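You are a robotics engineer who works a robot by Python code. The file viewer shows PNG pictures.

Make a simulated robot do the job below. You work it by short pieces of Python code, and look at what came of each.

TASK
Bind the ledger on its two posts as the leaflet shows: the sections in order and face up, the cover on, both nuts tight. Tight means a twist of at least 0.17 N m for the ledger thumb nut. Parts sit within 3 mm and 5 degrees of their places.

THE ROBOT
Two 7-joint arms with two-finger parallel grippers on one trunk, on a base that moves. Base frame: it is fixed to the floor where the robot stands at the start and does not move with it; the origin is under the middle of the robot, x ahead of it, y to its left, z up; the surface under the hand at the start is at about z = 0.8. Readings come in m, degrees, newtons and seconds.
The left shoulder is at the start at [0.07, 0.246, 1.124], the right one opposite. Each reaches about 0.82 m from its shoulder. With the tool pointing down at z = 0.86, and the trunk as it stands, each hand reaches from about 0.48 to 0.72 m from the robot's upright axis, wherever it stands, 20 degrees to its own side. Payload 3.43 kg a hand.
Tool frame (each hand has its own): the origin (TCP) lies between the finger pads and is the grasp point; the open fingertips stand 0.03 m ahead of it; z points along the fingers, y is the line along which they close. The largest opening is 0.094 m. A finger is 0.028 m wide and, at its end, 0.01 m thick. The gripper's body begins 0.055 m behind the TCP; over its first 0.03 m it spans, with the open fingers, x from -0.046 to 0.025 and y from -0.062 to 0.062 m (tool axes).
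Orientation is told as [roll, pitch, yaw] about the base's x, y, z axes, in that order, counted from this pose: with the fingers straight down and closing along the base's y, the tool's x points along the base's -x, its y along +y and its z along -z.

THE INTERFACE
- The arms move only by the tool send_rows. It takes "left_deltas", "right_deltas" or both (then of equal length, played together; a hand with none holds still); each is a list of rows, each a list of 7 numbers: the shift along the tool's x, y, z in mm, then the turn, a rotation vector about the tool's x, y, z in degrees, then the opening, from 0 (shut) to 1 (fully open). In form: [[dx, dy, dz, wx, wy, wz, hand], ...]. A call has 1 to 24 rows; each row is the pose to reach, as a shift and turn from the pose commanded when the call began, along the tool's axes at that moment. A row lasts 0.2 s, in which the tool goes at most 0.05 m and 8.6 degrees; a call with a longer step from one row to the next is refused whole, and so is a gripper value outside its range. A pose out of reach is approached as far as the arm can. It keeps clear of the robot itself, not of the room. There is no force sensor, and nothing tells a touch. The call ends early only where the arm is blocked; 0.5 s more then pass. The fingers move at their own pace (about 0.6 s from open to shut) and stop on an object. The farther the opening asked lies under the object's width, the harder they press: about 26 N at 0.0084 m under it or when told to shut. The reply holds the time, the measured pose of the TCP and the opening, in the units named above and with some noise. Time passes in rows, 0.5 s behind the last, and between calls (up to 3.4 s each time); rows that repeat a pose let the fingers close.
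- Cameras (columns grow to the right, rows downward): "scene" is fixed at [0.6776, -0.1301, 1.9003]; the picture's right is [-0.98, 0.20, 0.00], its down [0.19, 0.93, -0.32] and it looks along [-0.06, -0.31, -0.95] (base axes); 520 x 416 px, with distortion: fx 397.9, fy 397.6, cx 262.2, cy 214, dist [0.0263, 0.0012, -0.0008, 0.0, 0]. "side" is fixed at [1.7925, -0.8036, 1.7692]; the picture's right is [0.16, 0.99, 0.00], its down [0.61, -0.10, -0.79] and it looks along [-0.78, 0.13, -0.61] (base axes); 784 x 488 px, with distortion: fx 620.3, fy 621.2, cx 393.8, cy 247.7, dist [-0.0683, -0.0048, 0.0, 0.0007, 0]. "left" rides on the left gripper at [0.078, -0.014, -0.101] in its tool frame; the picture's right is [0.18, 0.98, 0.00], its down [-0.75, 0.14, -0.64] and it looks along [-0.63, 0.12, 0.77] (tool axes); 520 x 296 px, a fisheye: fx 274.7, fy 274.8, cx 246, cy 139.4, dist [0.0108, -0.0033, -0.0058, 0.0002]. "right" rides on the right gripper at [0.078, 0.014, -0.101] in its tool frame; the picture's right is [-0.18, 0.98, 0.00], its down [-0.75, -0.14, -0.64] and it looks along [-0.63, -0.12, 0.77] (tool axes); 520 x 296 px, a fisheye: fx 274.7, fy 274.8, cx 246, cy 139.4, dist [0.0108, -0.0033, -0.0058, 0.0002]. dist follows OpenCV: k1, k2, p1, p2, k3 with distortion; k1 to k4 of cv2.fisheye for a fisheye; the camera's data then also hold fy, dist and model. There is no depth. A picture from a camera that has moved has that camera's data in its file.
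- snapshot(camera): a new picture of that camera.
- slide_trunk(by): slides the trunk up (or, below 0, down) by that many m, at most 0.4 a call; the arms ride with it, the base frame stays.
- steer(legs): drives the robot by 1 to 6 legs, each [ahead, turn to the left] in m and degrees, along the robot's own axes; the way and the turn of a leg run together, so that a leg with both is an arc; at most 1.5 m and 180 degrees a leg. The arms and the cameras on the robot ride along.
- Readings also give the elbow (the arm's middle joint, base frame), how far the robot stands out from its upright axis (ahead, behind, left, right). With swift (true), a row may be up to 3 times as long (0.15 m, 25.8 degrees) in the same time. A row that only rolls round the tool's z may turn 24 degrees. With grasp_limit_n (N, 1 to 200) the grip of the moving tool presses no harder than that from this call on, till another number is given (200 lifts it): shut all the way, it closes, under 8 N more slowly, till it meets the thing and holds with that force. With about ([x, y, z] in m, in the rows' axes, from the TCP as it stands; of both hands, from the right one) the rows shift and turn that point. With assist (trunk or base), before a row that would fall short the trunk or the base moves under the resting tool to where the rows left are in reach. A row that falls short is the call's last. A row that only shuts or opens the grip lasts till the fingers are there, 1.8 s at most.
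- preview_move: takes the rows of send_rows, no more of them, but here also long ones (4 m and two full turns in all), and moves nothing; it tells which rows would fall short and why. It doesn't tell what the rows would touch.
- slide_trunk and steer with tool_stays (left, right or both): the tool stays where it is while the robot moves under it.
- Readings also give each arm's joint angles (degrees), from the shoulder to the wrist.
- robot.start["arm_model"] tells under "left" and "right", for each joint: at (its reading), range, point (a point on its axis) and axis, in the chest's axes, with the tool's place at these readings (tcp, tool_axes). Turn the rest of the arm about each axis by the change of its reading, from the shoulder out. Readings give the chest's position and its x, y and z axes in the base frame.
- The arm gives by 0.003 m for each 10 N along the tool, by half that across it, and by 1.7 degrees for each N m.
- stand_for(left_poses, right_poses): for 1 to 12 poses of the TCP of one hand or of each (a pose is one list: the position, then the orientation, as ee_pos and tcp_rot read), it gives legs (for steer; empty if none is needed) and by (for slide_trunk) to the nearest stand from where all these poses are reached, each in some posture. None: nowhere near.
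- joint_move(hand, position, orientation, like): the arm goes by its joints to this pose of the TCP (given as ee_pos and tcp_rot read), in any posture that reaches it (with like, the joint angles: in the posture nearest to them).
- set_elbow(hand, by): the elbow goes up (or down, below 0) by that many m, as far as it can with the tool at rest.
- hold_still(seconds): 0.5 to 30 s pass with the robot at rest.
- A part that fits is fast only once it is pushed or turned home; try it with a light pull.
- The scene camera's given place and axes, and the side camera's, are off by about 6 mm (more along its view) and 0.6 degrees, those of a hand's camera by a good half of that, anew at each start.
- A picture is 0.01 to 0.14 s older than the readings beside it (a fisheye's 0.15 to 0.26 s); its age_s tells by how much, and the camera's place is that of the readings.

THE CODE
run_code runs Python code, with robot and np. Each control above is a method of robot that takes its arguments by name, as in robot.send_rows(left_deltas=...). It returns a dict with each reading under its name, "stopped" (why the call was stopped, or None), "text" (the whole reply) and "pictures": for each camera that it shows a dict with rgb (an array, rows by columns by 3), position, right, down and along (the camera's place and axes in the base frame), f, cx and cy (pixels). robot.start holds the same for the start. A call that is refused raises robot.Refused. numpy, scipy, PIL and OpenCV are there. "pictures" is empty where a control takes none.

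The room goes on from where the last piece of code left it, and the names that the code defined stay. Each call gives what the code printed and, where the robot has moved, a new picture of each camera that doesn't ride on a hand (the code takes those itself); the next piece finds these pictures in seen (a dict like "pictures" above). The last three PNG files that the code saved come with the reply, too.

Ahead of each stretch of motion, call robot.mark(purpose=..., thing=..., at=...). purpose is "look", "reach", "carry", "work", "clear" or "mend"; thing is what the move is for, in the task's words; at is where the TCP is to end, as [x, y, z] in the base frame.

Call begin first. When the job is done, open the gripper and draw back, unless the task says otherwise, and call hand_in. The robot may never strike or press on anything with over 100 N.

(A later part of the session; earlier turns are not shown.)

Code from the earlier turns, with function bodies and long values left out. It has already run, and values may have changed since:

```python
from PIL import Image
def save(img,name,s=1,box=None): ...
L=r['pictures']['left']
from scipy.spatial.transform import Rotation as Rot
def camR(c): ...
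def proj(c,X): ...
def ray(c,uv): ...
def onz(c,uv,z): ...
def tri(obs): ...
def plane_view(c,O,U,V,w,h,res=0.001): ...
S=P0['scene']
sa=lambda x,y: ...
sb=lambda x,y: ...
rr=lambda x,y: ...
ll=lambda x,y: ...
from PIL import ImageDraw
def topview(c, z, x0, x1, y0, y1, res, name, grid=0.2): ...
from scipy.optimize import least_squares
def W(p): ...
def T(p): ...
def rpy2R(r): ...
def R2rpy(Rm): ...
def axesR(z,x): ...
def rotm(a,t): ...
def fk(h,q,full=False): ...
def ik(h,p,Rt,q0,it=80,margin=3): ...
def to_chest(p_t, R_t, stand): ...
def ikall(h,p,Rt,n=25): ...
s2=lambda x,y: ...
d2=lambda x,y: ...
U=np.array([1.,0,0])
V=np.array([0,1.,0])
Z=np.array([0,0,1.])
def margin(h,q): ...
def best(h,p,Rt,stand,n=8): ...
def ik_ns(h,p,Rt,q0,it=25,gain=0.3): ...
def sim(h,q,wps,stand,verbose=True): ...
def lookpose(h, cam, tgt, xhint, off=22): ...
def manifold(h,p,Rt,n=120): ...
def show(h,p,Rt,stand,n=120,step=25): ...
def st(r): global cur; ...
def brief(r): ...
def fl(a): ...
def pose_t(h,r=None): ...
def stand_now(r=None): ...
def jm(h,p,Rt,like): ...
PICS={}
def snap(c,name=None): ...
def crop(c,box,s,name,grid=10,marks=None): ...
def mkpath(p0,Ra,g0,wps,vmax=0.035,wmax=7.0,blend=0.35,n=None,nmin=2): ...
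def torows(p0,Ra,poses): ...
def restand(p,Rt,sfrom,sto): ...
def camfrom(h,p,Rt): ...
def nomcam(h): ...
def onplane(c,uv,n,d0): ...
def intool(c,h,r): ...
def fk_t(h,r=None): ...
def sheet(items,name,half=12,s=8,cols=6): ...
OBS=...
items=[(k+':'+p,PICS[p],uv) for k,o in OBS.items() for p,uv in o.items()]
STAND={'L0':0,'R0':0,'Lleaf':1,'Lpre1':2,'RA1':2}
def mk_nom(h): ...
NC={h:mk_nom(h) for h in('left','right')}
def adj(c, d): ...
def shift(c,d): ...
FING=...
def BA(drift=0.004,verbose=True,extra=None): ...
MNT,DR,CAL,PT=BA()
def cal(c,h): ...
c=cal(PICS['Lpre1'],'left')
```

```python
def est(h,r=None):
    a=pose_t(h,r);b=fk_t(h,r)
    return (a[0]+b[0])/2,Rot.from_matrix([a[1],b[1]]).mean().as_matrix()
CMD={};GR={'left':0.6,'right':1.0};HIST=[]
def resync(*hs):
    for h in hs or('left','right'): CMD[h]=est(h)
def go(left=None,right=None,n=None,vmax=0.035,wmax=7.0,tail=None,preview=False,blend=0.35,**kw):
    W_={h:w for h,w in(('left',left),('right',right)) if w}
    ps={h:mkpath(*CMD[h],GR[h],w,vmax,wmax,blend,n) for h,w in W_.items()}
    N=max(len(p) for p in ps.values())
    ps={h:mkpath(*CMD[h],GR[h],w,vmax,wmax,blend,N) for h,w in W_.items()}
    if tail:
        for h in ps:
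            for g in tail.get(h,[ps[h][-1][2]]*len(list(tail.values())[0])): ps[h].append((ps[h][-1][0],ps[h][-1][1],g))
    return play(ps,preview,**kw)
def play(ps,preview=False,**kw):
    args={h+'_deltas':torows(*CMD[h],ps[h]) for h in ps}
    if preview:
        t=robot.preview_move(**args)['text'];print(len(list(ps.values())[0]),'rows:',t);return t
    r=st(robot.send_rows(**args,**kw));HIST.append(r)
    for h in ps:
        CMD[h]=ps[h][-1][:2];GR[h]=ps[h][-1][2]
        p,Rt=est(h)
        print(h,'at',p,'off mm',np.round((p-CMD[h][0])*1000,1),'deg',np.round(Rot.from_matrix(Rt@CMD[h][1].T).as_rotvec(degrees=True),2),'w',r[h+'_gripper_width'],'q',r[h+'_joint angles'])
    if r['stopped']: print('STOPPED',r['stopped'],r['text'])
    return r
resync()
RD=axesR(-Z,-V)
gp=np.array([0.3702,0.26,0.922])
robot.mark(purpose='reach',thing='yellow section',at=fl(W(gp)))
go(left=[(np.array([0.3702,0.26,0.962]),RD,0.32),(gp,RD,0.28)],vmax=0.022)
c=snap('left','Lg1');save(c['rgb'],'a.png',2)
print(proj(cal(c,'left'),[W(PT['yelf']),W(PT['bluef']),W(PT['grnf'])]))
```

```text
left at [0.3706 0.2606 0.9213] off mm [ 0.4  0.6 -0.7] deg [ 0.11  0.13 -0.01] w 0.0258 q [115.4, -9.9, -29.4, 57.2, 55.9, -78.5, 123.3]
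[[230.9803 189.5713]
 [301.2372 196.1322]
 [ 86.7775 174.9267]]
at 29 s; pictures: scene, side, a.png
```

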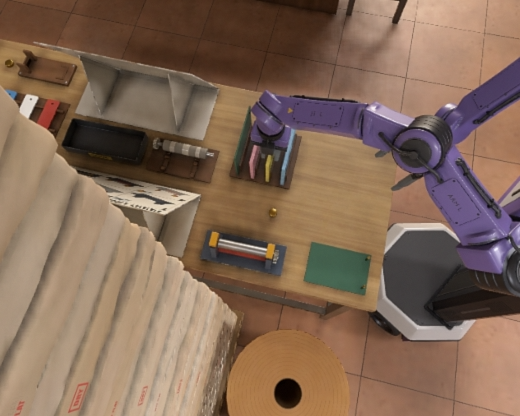

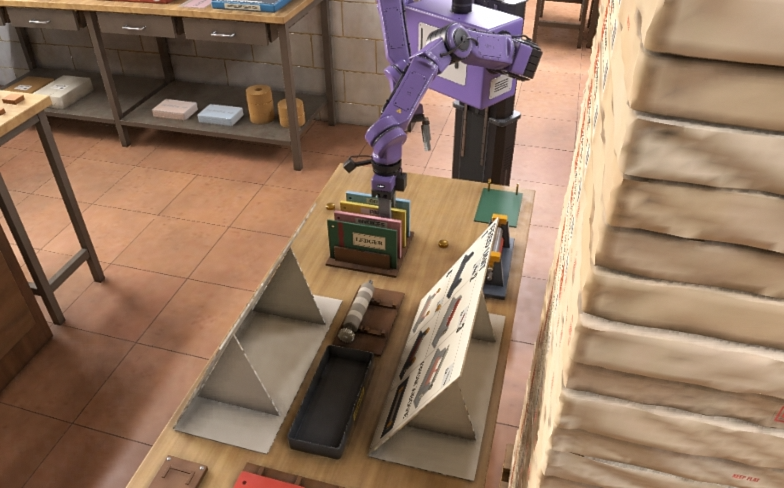

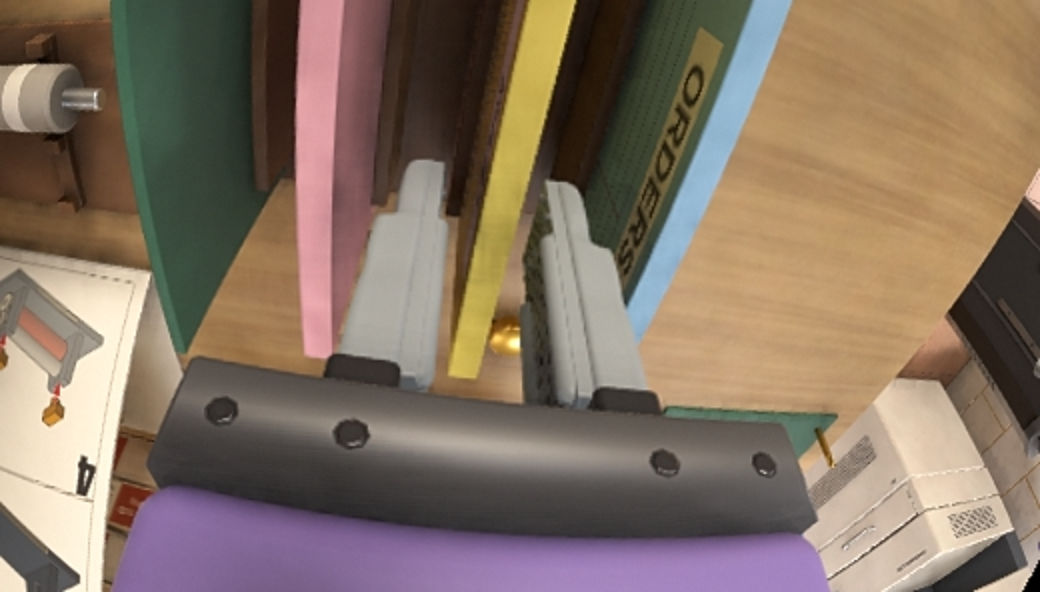

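```python
from scipy.spatial import cKDTree
def boxpts(lo,hi,st_=0.008):
    ax=[np.linspace(a,b,max(2,int((b-a)/st_)+1)) for a,b in zip(lo,hi)]
    G=np.array(np.meshgrid(*ax,indexing='ij')).reshape(3,-1).T
    m=np.zeros(len(G),bool)
    for k in range(3): m|=(G[:,k]==ax[k][0])|(G[:,k]==ax[k][-1])
    return G[m]
def handpts(h,w):
    s=1 if h=='left' else -1;P=[]
    for sg in(1,-1):
        y=sorted([sg*w/2,sg*(w/2+0.010)]);P.append(boxpts([-.014,y[0],0],[.014,y[1],.03],.005))
        y=sorted([sg*w/2,sg*(w/2+0.016)]);P.append(boxpts([-.015,y[0],-.055],[.015,y[1],0],.005))
    P.append(boxpts([-.046,-.062,-.085],[.025,.062,-.055]));P.append(boxpts([-.05,-.055,-.25],[.05,.055,-.085],.012))
    P.append(boxpts([.05,-.014*s-.025,-.14],[.11,-.014*s+.025,-.085]))
    return np.vstack(P)
SEC=boxpts([-.046,-.004,.006],[.12,.004,.117])
BOXES={'table':([0,0,0.7],[1.6,0.6,0.799]),'blue':([.321,.14,.8],[.33,.307,.917]),'yellow':([.366,.14,.8],[.375,.307,.917]),'pink':([.411,.14,.8],[.42,.307,.917]),'cover':([.458,.137,.8],[.463,.31,.92]),
 'rack':([.3,.133,.8],[.484,.315,.86]),'roller':([.27,.485,.8],[.5,.572,.91]),'sacks':([.39,.64,0],[1.5,1.5,2]),'leaf1':([.545,.39,.8],[1,.6,1.07]),'leaf2':([.59,0,.8],[1,.2,1.07]),'roll':([0.0,.68,0],[.35,1.03,.71])}
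def clear(poses,h,w,load=None,other=None,skip=()):
    Hp=handpts(h,w)
    if load is not None: Hp=np.vstack([Hp,load])
    out={}
    tree=cKDTree(other) if other is not None else None
    for i,ps in enumerate(poses):
        X=Hp@ps[1].T+ps[0]
        for k,(lo,hi) in BOXES.items():
            if k in skip: continue
            d=np.linalg.norm(np.maximum(np.maximum(lo-X,X-hi),0),axis=1).min()
            if d<out.get(k,(9,))[0]: out[k]=(round(float(d),3),i)
        if tree is not None:
            d=tree.query(X)[0].min()
            if d<out.get('hand',(9,))[0]: out['hand']=(round(float(d),3),i)
    return {k:v for k,v in out.items() if v[0]<0.12}
def hp_at(h,pose,w): return handpts(h,w)@pose[1].T+pose[0]
sn=stand_now();B=(sn[0],sn[1],7,sn[3])
def Rplace(tilt=0,pitch=0,yaw=0):
    # tilt: spine end down; pitch: fingers down
    return Rot.from_euler('z',yaw,degrees=True).as_matrix()@Rot.from_euler('y',-tilt,degrees=True).as_matrix()@Rot.from_euler('x',pitch,degrees=True).as_matrix()@axesR(-V,-U)
print(Rplace(4,45))
midB=(np.array([0.16,0.665,1.0]),Rplace(0,45));midA=restand(*midB,B,sn);print(midA[0])
wp=[(np.array([0.3702,0.26,1.05]),RD,0),(midA[0],midA[1],0)]
ps=mkpath(*CMD['left'],0,wp)
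print(len(ps),clear(ps[4:],'left',0.008,SEC,hp_at('right',est('right'),0.094),('yellow',)))
print('turn',clear([restand(*midB,B,(sn[0],sn[1],a,sn[3])) for a in np.arange(-52,10,3)],'left',0.008,SEC,None,('yellow',)))
rB=restand(*est('right'),sn,B);print(rB)
alignB=(np.array([0.157,0.574,0.858]),Rplace(4))
ps2=mkpath(*midB,0,[(np.array([0.157,0.65,0.875]),Rplace(4),0),(*alignB,0)]);print(len(ps2),clear(ps2,'left',0.008,SEC,hp_at('right',rB,0.094)))
GR['left']=0
go(left=wp,preview=True);GR['left']=0.28
print(sim('left',cur['left_joint angles'],[w[:2] for w in wp]+[restand(np.array([0.157,0.65,0.875]),Rplace(4),B,sn),restand(*alignB,B,sn),restand(np.array([0.157,0.62,0.82]),Rplace(4),B,sn)],sn))
def prev_long(h,wps):
    t=robot.preview_move(**{h+'_deltas':torows(*CMD[h],wps)})['text'];print(t)
prev_long('left',wp+[(*restand(np.array([0.157,0.65,0.875]),Rplace(4),B,sn),0),(*restand(*alignB,B,sn),0),(*restand(np.array([0.157,0.574,0.82]),Rplace(4),B,sn),0),(*restand(np.array([0.157,0.62,0.82]),Rplace(4),B,sn),0)])
```

```text
[[-0.9976  0.0493  0.0493]
 [ 0.      0.7071 -0.7071]
 [-0.0698 -0.7054 -0.7054]]
[0.26   0.2887 1.    ]
25 {'table': (0.108, 10), 'blue': (0.0, 9), 'pink': (0.035, 3), 'cover': (0.081, 2), 'rack': (0.047, 10), 'hand': (0.072, 16)}
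turn {'table': (0.115, 0), 'blue': (0.053, 10), 'pink': (0.102, 6), 'rack': (0.067, 11), 'roller': (0.027, 16), 'sacks': (0.019, 12)}
(array([0.0195, 0.4831, 0.9195]), array([[ 0.2787,  0.9467,  0.1616],
       [ 0.8371, -0.322 ,  0.4423],
       [ 0.4708,  0.012 , -0.8822]]))
11 {'table': (0.029, 10), 'roller': (0.064, 1), 'roll': (0.087, 10), 'hand': (0.029, 9)}
Traceback (most recent call last):
  File "code20", line 50, in <module>
    go(left=wp,preview=True);GR['left']=0.28
    ~~^^^^^^^^^^^^^^^^^^^^^^
  File "code19", line 16, in go
    return play(ps,preview,**kw)
  File "code19", line 20, in play
    t=robot.preview_move(**args)['text'];print(len(list(ps.values())[0]),'rows:',t);return t
      ~~~~~~~~~~~~~~~~~~^^^^^^^^
Refused: the rows must be a list of 1 to 24 entries
at 29 s; pictures: none, as the robot has not moved
```

```python
GR['left']=0.28
midB=(np.array([0.115,0.655,1.045]),Rplace(0,58));midA=restand(*midB,B,sn);print(midA[0])
wp=[(np.array([0.3702,0.26,1.06]),RD,0),(midA[0],midA[1],0)]
ps=mkpath(*CMD['left'],0,wp,0.04,7.9)
print(len(ps),clear(ps[4:],'left',0.008,SEC,hp_at('right',est('right'),0.094),('yellow',)))
print('turn',clear([restand(*midB,B,(sn[0],sn[1],a,sn[3])) for a in np.arange(-52,10,3)],'left',0.008,SEC,None,('yellow',)))
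ps2=mkpath(*midB,0,[(np.array([0.157,0.66,0.885]),Rplace(4),0),(*alignB,0)]);print(len(ps2),clear(ps2,'left',0.008,SEC,hp_at('right',rB,0.094)))
allw=wp+[(*restand(np.array([0.157,0.66,0.885]),Rplace(4),B,sn),0),(*restand(*alignB,B,sn),0),(*restand(np.array([0.157,0.574,0.82]),Rplace(4),B,sn),0),(*restand(np.array([0.157,0.62,0.82]),Rplace(4),B,sn),0)]
print(sim('left',cur['left_joint angles'],[w[:2] for w in allw],sn))
def prev_long(h,wps):
    t=robot.preview_move(**{h+'_deltas':torows(*CMD[h],wps)})['text'];print(t)
prev_long('left',allw)
```

```text
[0.2184 0.3085 1.045 ]
22 {'blue': (0.016, 8), 'pink': (0.045, 0), 'cover': (0.087, 0), 'rack': (0.073, 8), 'hand': (0.054, 11)}
turn {'blue': (0.099, 10), 'rack': (0.111, 10), 'roller': (0.071, 15), 'sacks': (0.08, 12)}
13 {'table': (0.029, 12), 'roller': (0.067, 12), 'roll': (0.087, 12), 'hand': (0.028, 11)}
      [127.  -7. -26.  51.  55. -97. 135.] 0.0 elbow [0.32 0.22 0.15]
      [157.  26.  -0.  99.  30. -78.   3.] 0.0001 elbow [0.2  0.37 0.23]
      [  90.   43.   37.   57.   70. -117.   -7.] 0.0001 elbow [ 0.29  0.43 -0.03]
      [  90.   37.   35.   66.   68. -102.  -21.] 0.0 elbow [ 0.31  0.41 -0.03]
      [  82.   34.   37.   58.   69. -105.  -21.] 0.0 elbow [ 0.32  0.39 -0.06]
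      [  79.   36.   40.   50.   71. -114.  -14.] 0.0001 elbow [ 0.31  0.4  -0.07]
(array([  78.8832,   35.6591,   39.6889,   50.1454,   71.2898, -114.2334,
        -13.6931]), True, np.float64(12.622989410365022))
every row is in reach
at 29 s; pictures: scene, side
```

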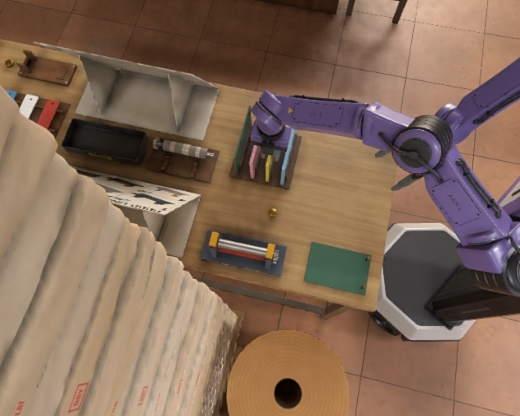

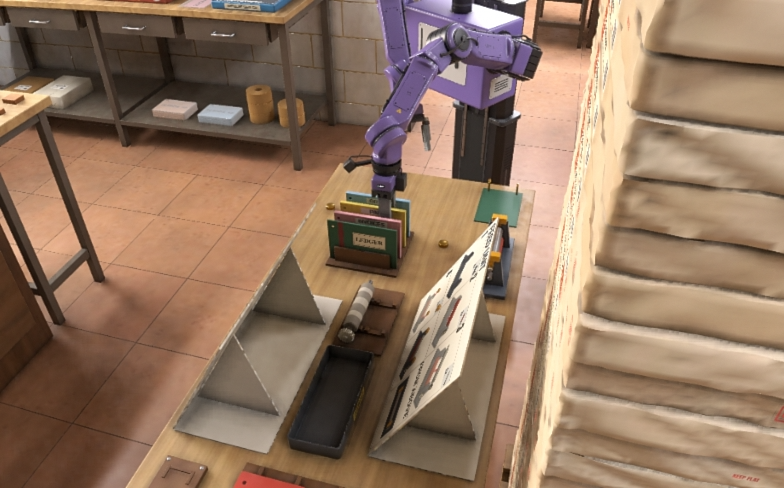

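```python
def grip(h,g,n=1,**kw):
    return play({h:[(CMD[h][0],CMD[h][1],g)]*n},**kw)
r=grip('left',0)
if 0.003<r['left_gripper_width']<0.011:
    c=snap('left','Lh1a')
    robot.mark(purpose='carry',thing='yellow section',at=fl(W([0.157,0.574,0.82])))
    wp=[(np.array([0.3702,0.26,1.066]),RD,0),(midA[0],midA[1],0)]
    r=go(left=wp,vmax=0.03,wmax=7.9)
    c2=snap('left','Lh1b');save(np.vstack([c['rgb'],c2['rgb']]),'a.png',2);brief(r)
```

```text
left at [0.3698 0.2619 0.9225] off mm [-0.4  1.9  0.5] deg [ 0.08  0.16 -0.04] w 0.0086 q [115.4, -9.9, -29.4, 57.2, 55.9, -78.6, 123.3]
left at [0.2187 0.3077 1.0446] off mm [ 0.2 -0.8 -0.4] deg [ 0.16  0.13 -0.09] w 0.0086 q [156.0, 13.4, -9.1, 98.3, 46.4, -81.8, -7.4]
stopped: None t 34.9
  left T [0.2189 0.3069 1.0448] rot [-32.0, 0.2, -63.0] w 0.0086 q [156.0, 13.4, -9.1, 98.3, 46.4, -81.8, -7.4]
  right T [0.0376 0.2322 0.9198] rot [0.6, 28.1, -171.2] w 0.0943 q [150.1, -15.1, 44.2, 116.7, -12.4, -6.1, 173.4]
  base T [-0.3356  0.3316] -31.099999999999998 chest [-0.3368  0.332   1.1242] -31.01
at 35 s; pictures: scene, side, a.png
```

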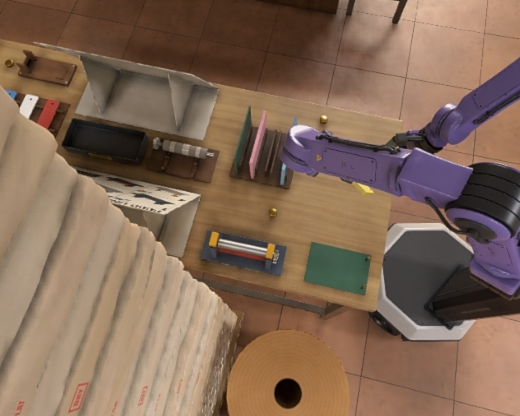

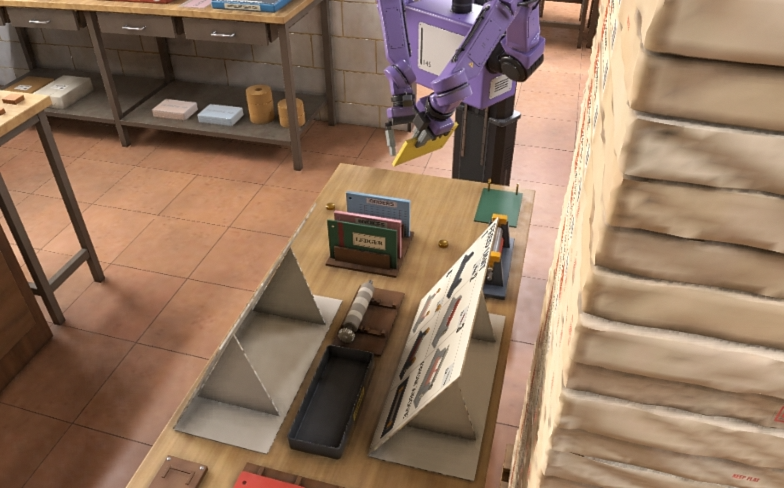

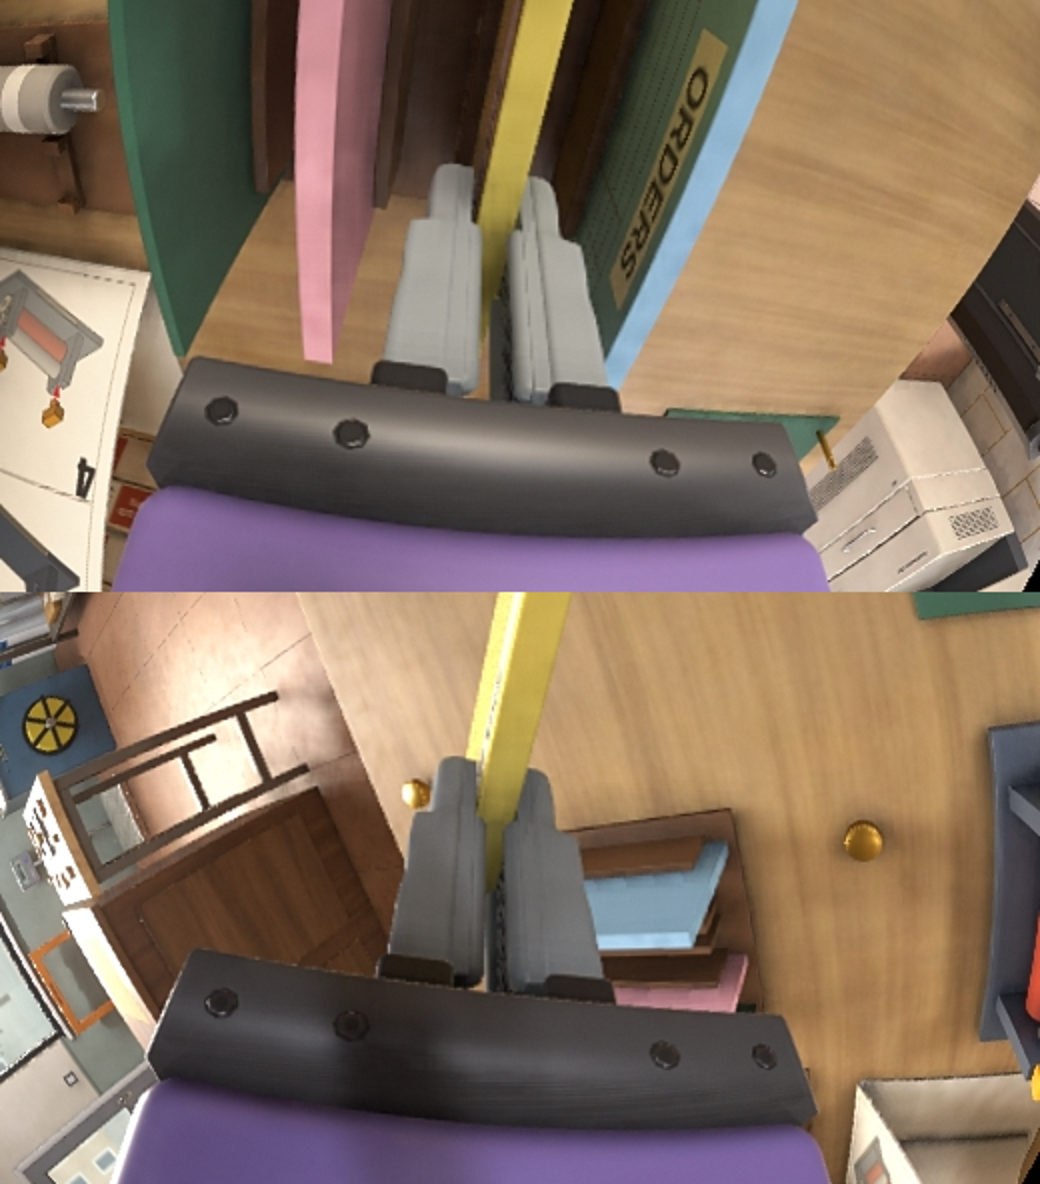

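```python
def turn(deg,legs=None):
    s0=stand_now();r=st(robot.steer(legs=legs or [[0,float(deg)]]));HIST.append(r);brief(r);resync();return r
r=turn(38)
c=snap('right','RB1');c2=snap('left','LB1')
save(np.vstack([c['rgb'],c2['rgb']]),'a.png',2)
crop(c,(200,0,340,160),7,'b.png')
```

```text
stopped: None t 37.5
  left T [0.1125 0.6572 1.044 ] rot [-31.9, 0.2, -24.5] w 0.0086 q [156.0, 13.4, -9.0, 98.4, 46.4, -81.8, -7.4]
  right T [0.0187 0.4848 0.9197] rot [0.8, 27.9, -132.9] w 0.0943 q [150.1, -15.2, 44.2, 116.6, -12.4, -6.0, 173.4]
  base T [-0.3384  0.3349] 7.300000000000001 chest [-0.337   0.3325  1.1242] 7.31
at 37 s; pictures: scene, side, a.png, b.png
```

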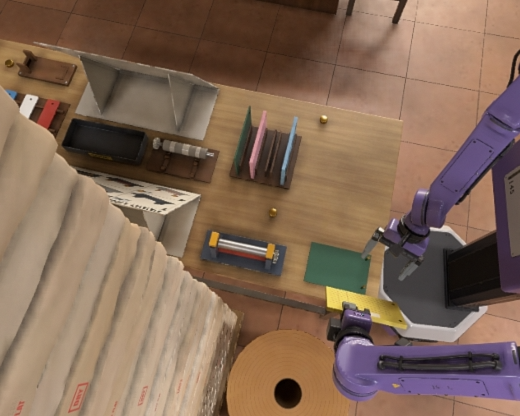

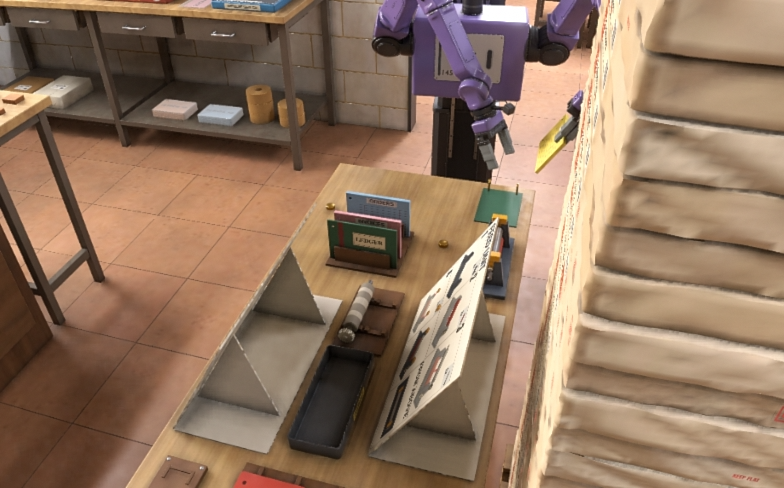

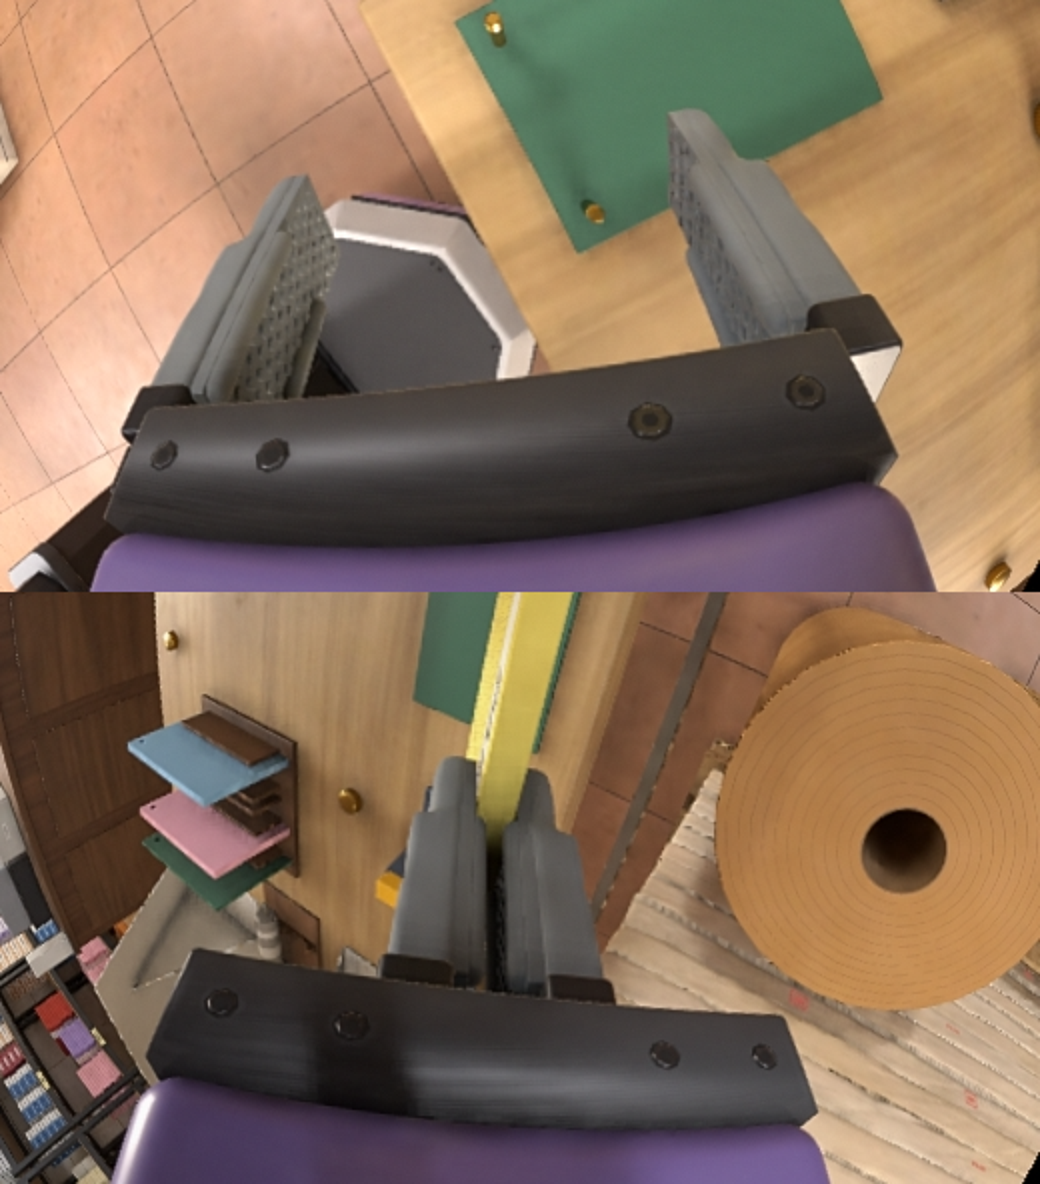

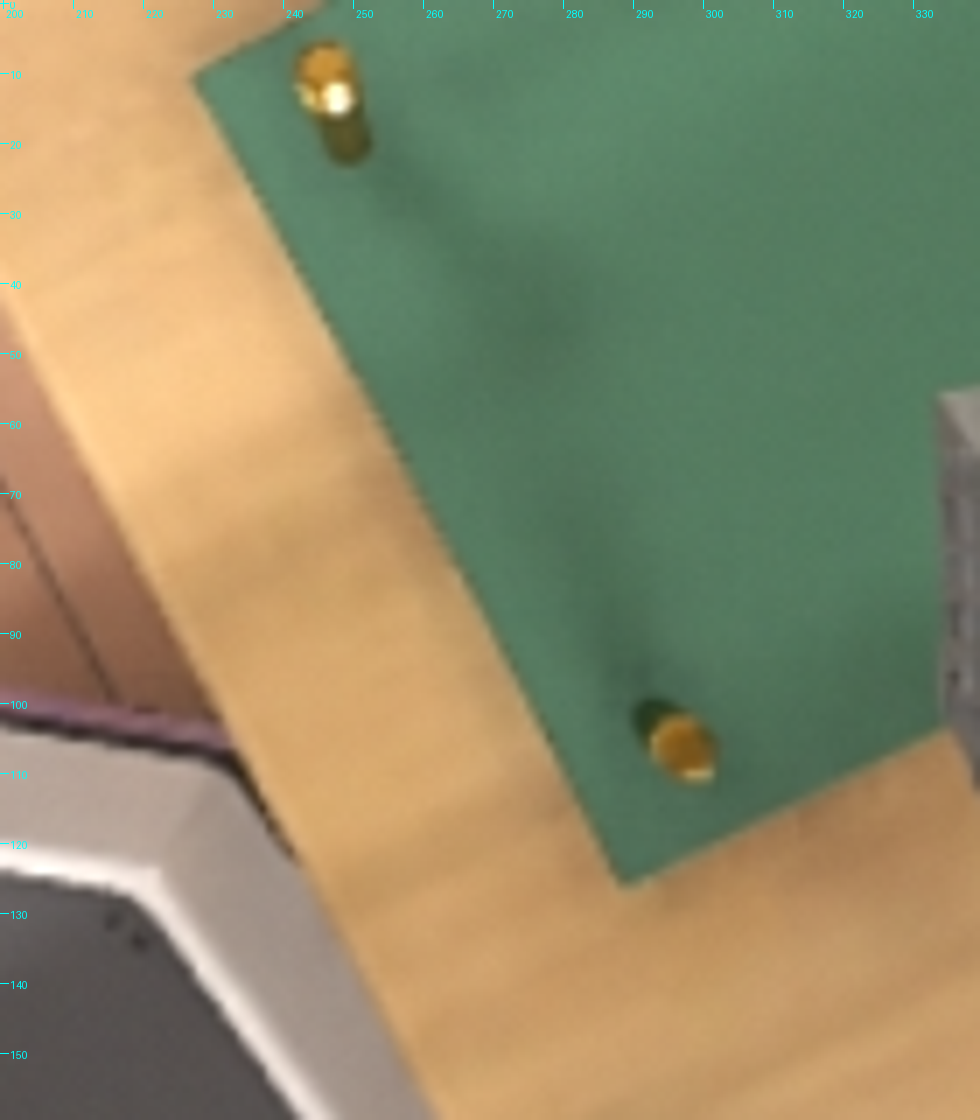

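```python
STAND.update(Lg1=2,Lh1b=2,RB1=3,LB1=3)
new={'RB1':dict(c3=(288.5,126.3),c4=(226.5,10.3),c1=ll(883,99),p1t=(297.3,106.3),p2t=(246,9.5),p1b=(293.3,102.3),p2b=(249.2,19.8),nut1=ll(998,576)),
 'LB1':dict(nut1=rr(170,640),nut2=rr(349,801),c1=rr(414,699),c2=rr(539,753),rk1=rr(298,742),rk2=rr(203,695),rk3=rr(299,877),blues=rr(128,747),bluef=rr(203,804),grns=rr(142,843),grnf=rr(218,908)),
 'Lh1b':dict(nut1=rr(415,793),nut2=rr(863,841),c1=rr(917,619),ru1=rr(988,727),rk1=rr(733,808),bluef=rr(695,940),lf1=rr(857,1081)),
 'Lg1':dict(yelf=ll(462,378),c3=ll(839,414),p1t=ll(830,465),p1b=ll(818,430),cr2=ll(105,211),lf1=ll(150,271),grnf=ll(182,353))}
items=[(k+':'+p,PICS[p],uv) for p,o in new.items() for k,uv in o.items()]
sheet(items,'a.png')
```

```text
at 37 s; pictures: a.png
```

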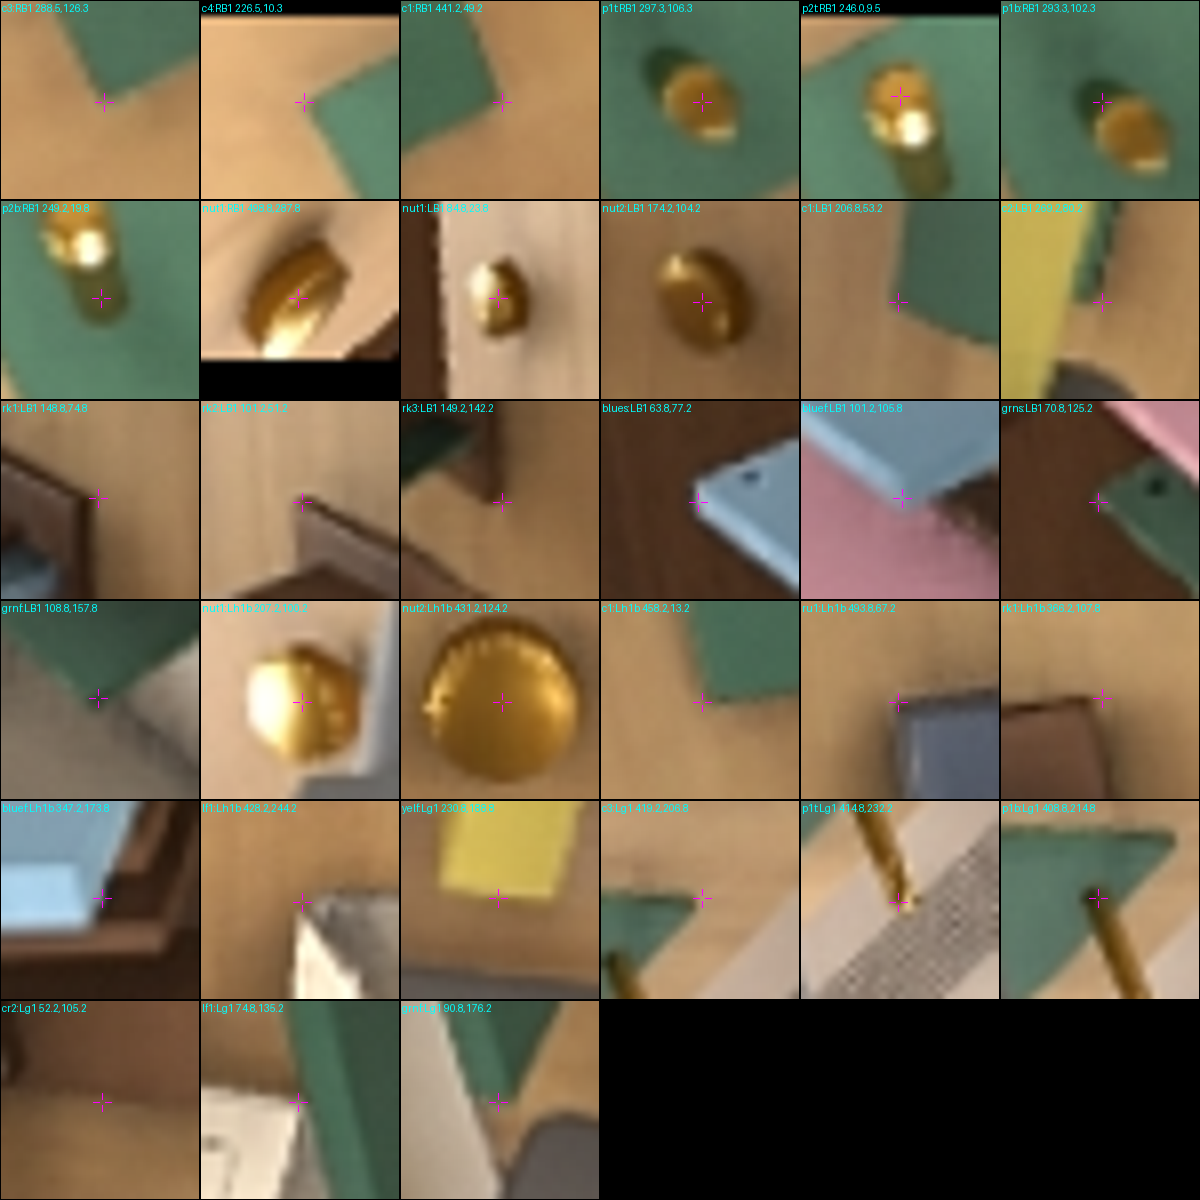

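```python
del new['RB1']['nut1'],new['Lg1']['cr2'],new['Lg1']['lf1'],new['Lh1b']['lf1']
new['Lh1b']['bluef']=(344.8,173.8);new['Lh1b']['rk1']=(365.3,108);new['LB1']['c2']=(268.6,80.2);new['Lg1']['p1t']=(415.8,232.6);new['Lg1']['c3']=(418.9,207.3);new['LB1']['rk1']=(148.2,74.8);new['LB1']['rk2']=(100.8,50.6)
for p,o in new.items():
    for k,uv in o.items(): OBS.setdefault(k,{})[p]=uv
OBS['p2t'].update(R0=(378.3,37.6),D0=(517.3,184.2))
OBS['p1t']['RA1']=(32.5,6.3)
FING['left']+=[((1,-1,0.0258),(222.3,80.7)),((1,1,0.0258),(272.3,90))]
def ext(P):
    z=[P[k][2] for k in('c1','c2','c3','c4','p1b','p2b')];z=np.array(z)-np.mean(z)
    return np.r_[z/0.0007,(P['p1t']-P['p1b'])[:2]/0.0003,(P['p2t']-P['p2b'])[:2]/0.0003,(P['p1t'][2]-P['p2t'][2])/0.0002,(P['nut1'][2]-P['nut2'][2])/0.0003]
MNT,DR,CAL,PT=BA(extra=ext)
for h in NC: print(h,adj(NC[h],MNT[h[0].upper()])['position'])
c=cal(PICS['RB1'],'right');print(T(c['position']))
for k in('p1t','p2t','c3','c4','c1'): print(k,T(onz(c,OBS[k]['RB1'],PT[k][2])))
```

```text
cost 67.47733145222462 360
L [ 0.9 -4.4 -6. ] [-0.03  0.25 -0.27] +- [0.3 0.7 1. ]
R [ 1.4 -0.4  6.7] [-0.65 -0.11  0.16] +- [0.5 0.9 1. ]
S [-3.6  6.1 -0.3] [-0.12 -0.1  -0.12] +- [5.  5.3 3.3]
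D [ 1.4  5.5 -6.4] [-0.06 -0.09  0.39] +- [4.5 5.  6. ]
fing [0.0437 0.9025 0.8761] drift [[0.0, 0.0, 0.0], [-1.8, 1.5, 5.9], [0.9, -0.9, 3.1], [0.7, -0.3, -3.0]]
nut1 [0.2447 0.0588 0.8054] [1.8 2.  1.3] {'Lh1b': (1.0, 1.5)}
nut2 [0.333  0.3962 0.8054] [1.4 1.3 1.3] {}
c1 [0.2069 0.4542 0.7993] [1.3 1.2 1.2] {}
c2 [0.206  0.569  0.7997] [1.4 1.3 1.3] {}
c3 [0.0363 0.454  0.7985] [1.1 1.1 1.3] {'RA1': (-1.3, -0.2)}
c4 [0.0364 0.5688 0.8   ] [1.2 1.2 1.3] {}
p1b [0.0491 0.4718 0.8001] [1.1 1.1 1.3] {}
p2b [0.0493 0.5518 0.8   ] [1.2 1.2 1.4] {}
p1t [0.0491 0.4719 0.8369] [1.1 1.1 1.3] {}
bluef [0.3265 0.3058 0.9152] [1.5 1.3 1.1] {}
yelf [0.3717 0.3059 0.9157] [1.5 1.6 1.3] {'D0': (-1.0, 0.6)}
grnf [0.4603 0.3086 0.9209] [1.7 1.5 1.2] {'Lpre1': (1.4, 0.5)}
blues [0.3275 0.1409 0.9161] [1.8 1.8 1.4] {}
yels [0.372  0.1416 0.9155] [2.  1.9 1.5] {}
grns [0.4616 0.1376 0.9183] [2.  1.9 1.6] {'Lleaf': (-0.1, 1.0), 'LB1': (1.1, -1.2)}
ru1 [0.2727 0.4863 0.803 ] [1.4 1.3 1.5] {}
ru2 [0.2706 0.57   0.8014] [1.8 1.5 2.4] {}
cr2 [0.536  0.3477 0.8019] [1.9 1.7 1.6] {}
rk1 [0.3023 0.3124 0.8014] [1.5 1.5 1.5] {'L0': (0.6, -1.2)}
rk2 [0.3007 0.1333 0.8037] [1.8 2.5 2.4] {}
rk3 [0.4836 0.3149 0.804 ] [1.8 1.8 1.5] {}
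tB [-0.0003  0.6001  0.7932] [1.5 1.6 2.2] {}
lf1 [0.55   0.3914 0.8032] [1.9 1.7 1.6] {}
p2t [0.0493 0.5518 0.8368] [1.2 1.2 1.3] {}
left [ 0.0847 -0.0146 -0.1018]
right [ 0.0733  0.0148 -0.0946]
[0.038  0.4996 1.0361]
p1t [0.048  0.4712 0.8369]
p2t [0.0482 0.5512 0.8368]
c3 [0.0352 0.4534 0.7985]
c4 [0.0352 0.5684 0.8   ]
c1 [0.206  0.453  0.7993]
at 37 s; pictures: none, as the robot has not moved
```

```python
POST=np.array([[0.048,0.4712,0.8369],[0.0482,0.5512,0.8369]])
HOLE=np.array([[0.108,0,0.102],[0.108,0,0.022]])
def tcp_for(Rt,z_mid,hole=None,post=None):
    hole=HOLE if hole is None else hole;post=POST if post is None else post
    m=post.mean(0).copy();m[2]=z_mid
    return m-Rt@hole.mean(0)
Ra=Rplace(4);pa=tcp_for(Ra,0.853);print(pa)
pr_,Rr_=CMD['right'];cpos=pr_+Rr_@np.array([0.0733,0.0148,-0.0946])
Rn=Rot.from_euler('x',7,degrees=True).as_matrix()@Rr_;pn=cpos+np.array([0.006,0.007,0.003])-Rn@np.array([0.0733,0.0148,-0.0946])
print(pn,proj(cal(camfrom('right',pn,Rn),'right'),[W(p+[0,0,0.02]) for p in POST]))
wl=[(np.array([pa[0],0.665,0.885]),Ra,0),(pa+[0,0.04,0.003],Ra,0),(pa,Ra,0)]
print(clear(mkpath(*CMD['left'],0,wl),'left',0.009,SEC,hp_at('right',(pn,Rn),0.094)))
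go(left=wl,right=[(pn,Rn,1)],preview=True)
```

```text
[0.1558 0.5732 0.8605]
[0.0244 0.5071 0.9216] [[313.64   155.0988]
 [260.0074  49.0185]]
{'table': (0.028, 12), 'roller': (0.068, 12), 'roll': (0.088, 11), 'hand': (0.023, 10)}
13 rows: every row is in reach
at 37 s; pictures: scene, side
```

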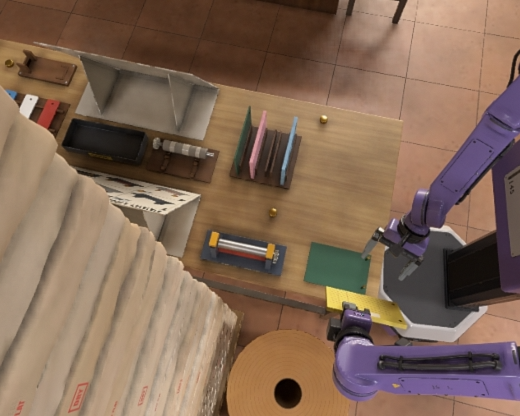

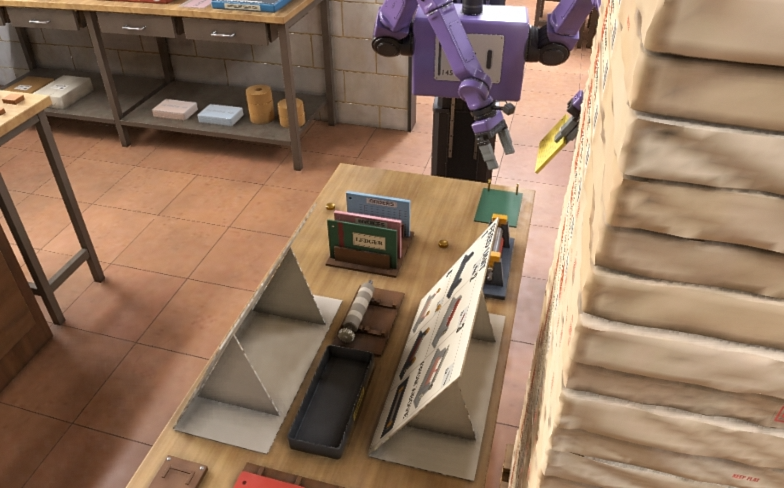

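```python
Rn=Rot.from_euler('x',5,degrees=True).as_matrix()@Rr_;pn=cpos+np.array([0.008,0.006,0.003])-Rn@np.array([0.0733,0.0148,-0.0946])
robot.mark(purpose='carry',thing='yellow section',at=fl(W(tcp_for(Ra,0.812))))
r=go(left=[(np.array([pa[0],0.685,0.885]),Ra,0)],right=[(pn,Rn,1)])
if not r['stopped']:
    c=snap('right','RB1b');snap('left','LB1b')
    r=go(left=[(pa+[0,0.05,0.004],Ra,0),(pa,Ra,0)],vmax=0.03)
    c2=snap('right','RB1c');c3=snap('left','LB1c')
    a=crop(c,(220,10,340,170),5,None);b=crop(c2,(220,10,340,170),5,None)
    im=Image.new('RGB',(a.width*2,a.height));im.paste(a,(0,0));im.paste(b,(a.width,0));im.save('b.png')
    save(np.vstack([c2['rgb'],c3['rgb']]),'a.png',2)
```

```text
left at [0.1569 0.684  0.8852] off mm [ 1.1 -1.   0.2] deg [ 0.11 -0.06  0.06] w 0.0085 q [89.0, 39.8, 31.3, 50.6, 80.5, -125.8, -3.0]
right at [0.026  0.5021 0.9206] off mm [-0.4  0.1 -1.1] deg [ 0.09  0.25 -0.11] w 0.0943 q [146.4, -13.7, 43.9, 115.0, -13.7, -1.6, 170.7]
left at [0.1561 0.5734 0.8601] off mm [ 0.2  0.2 -0.4] deg [ 0.03 -0.12  0.13] w 0.0084 q [93.1, 33.1, 27.6, 66.8, 75.6, -104.2, -23.1]
at 42 s; pictures: scene, side, b.png, a.png
```

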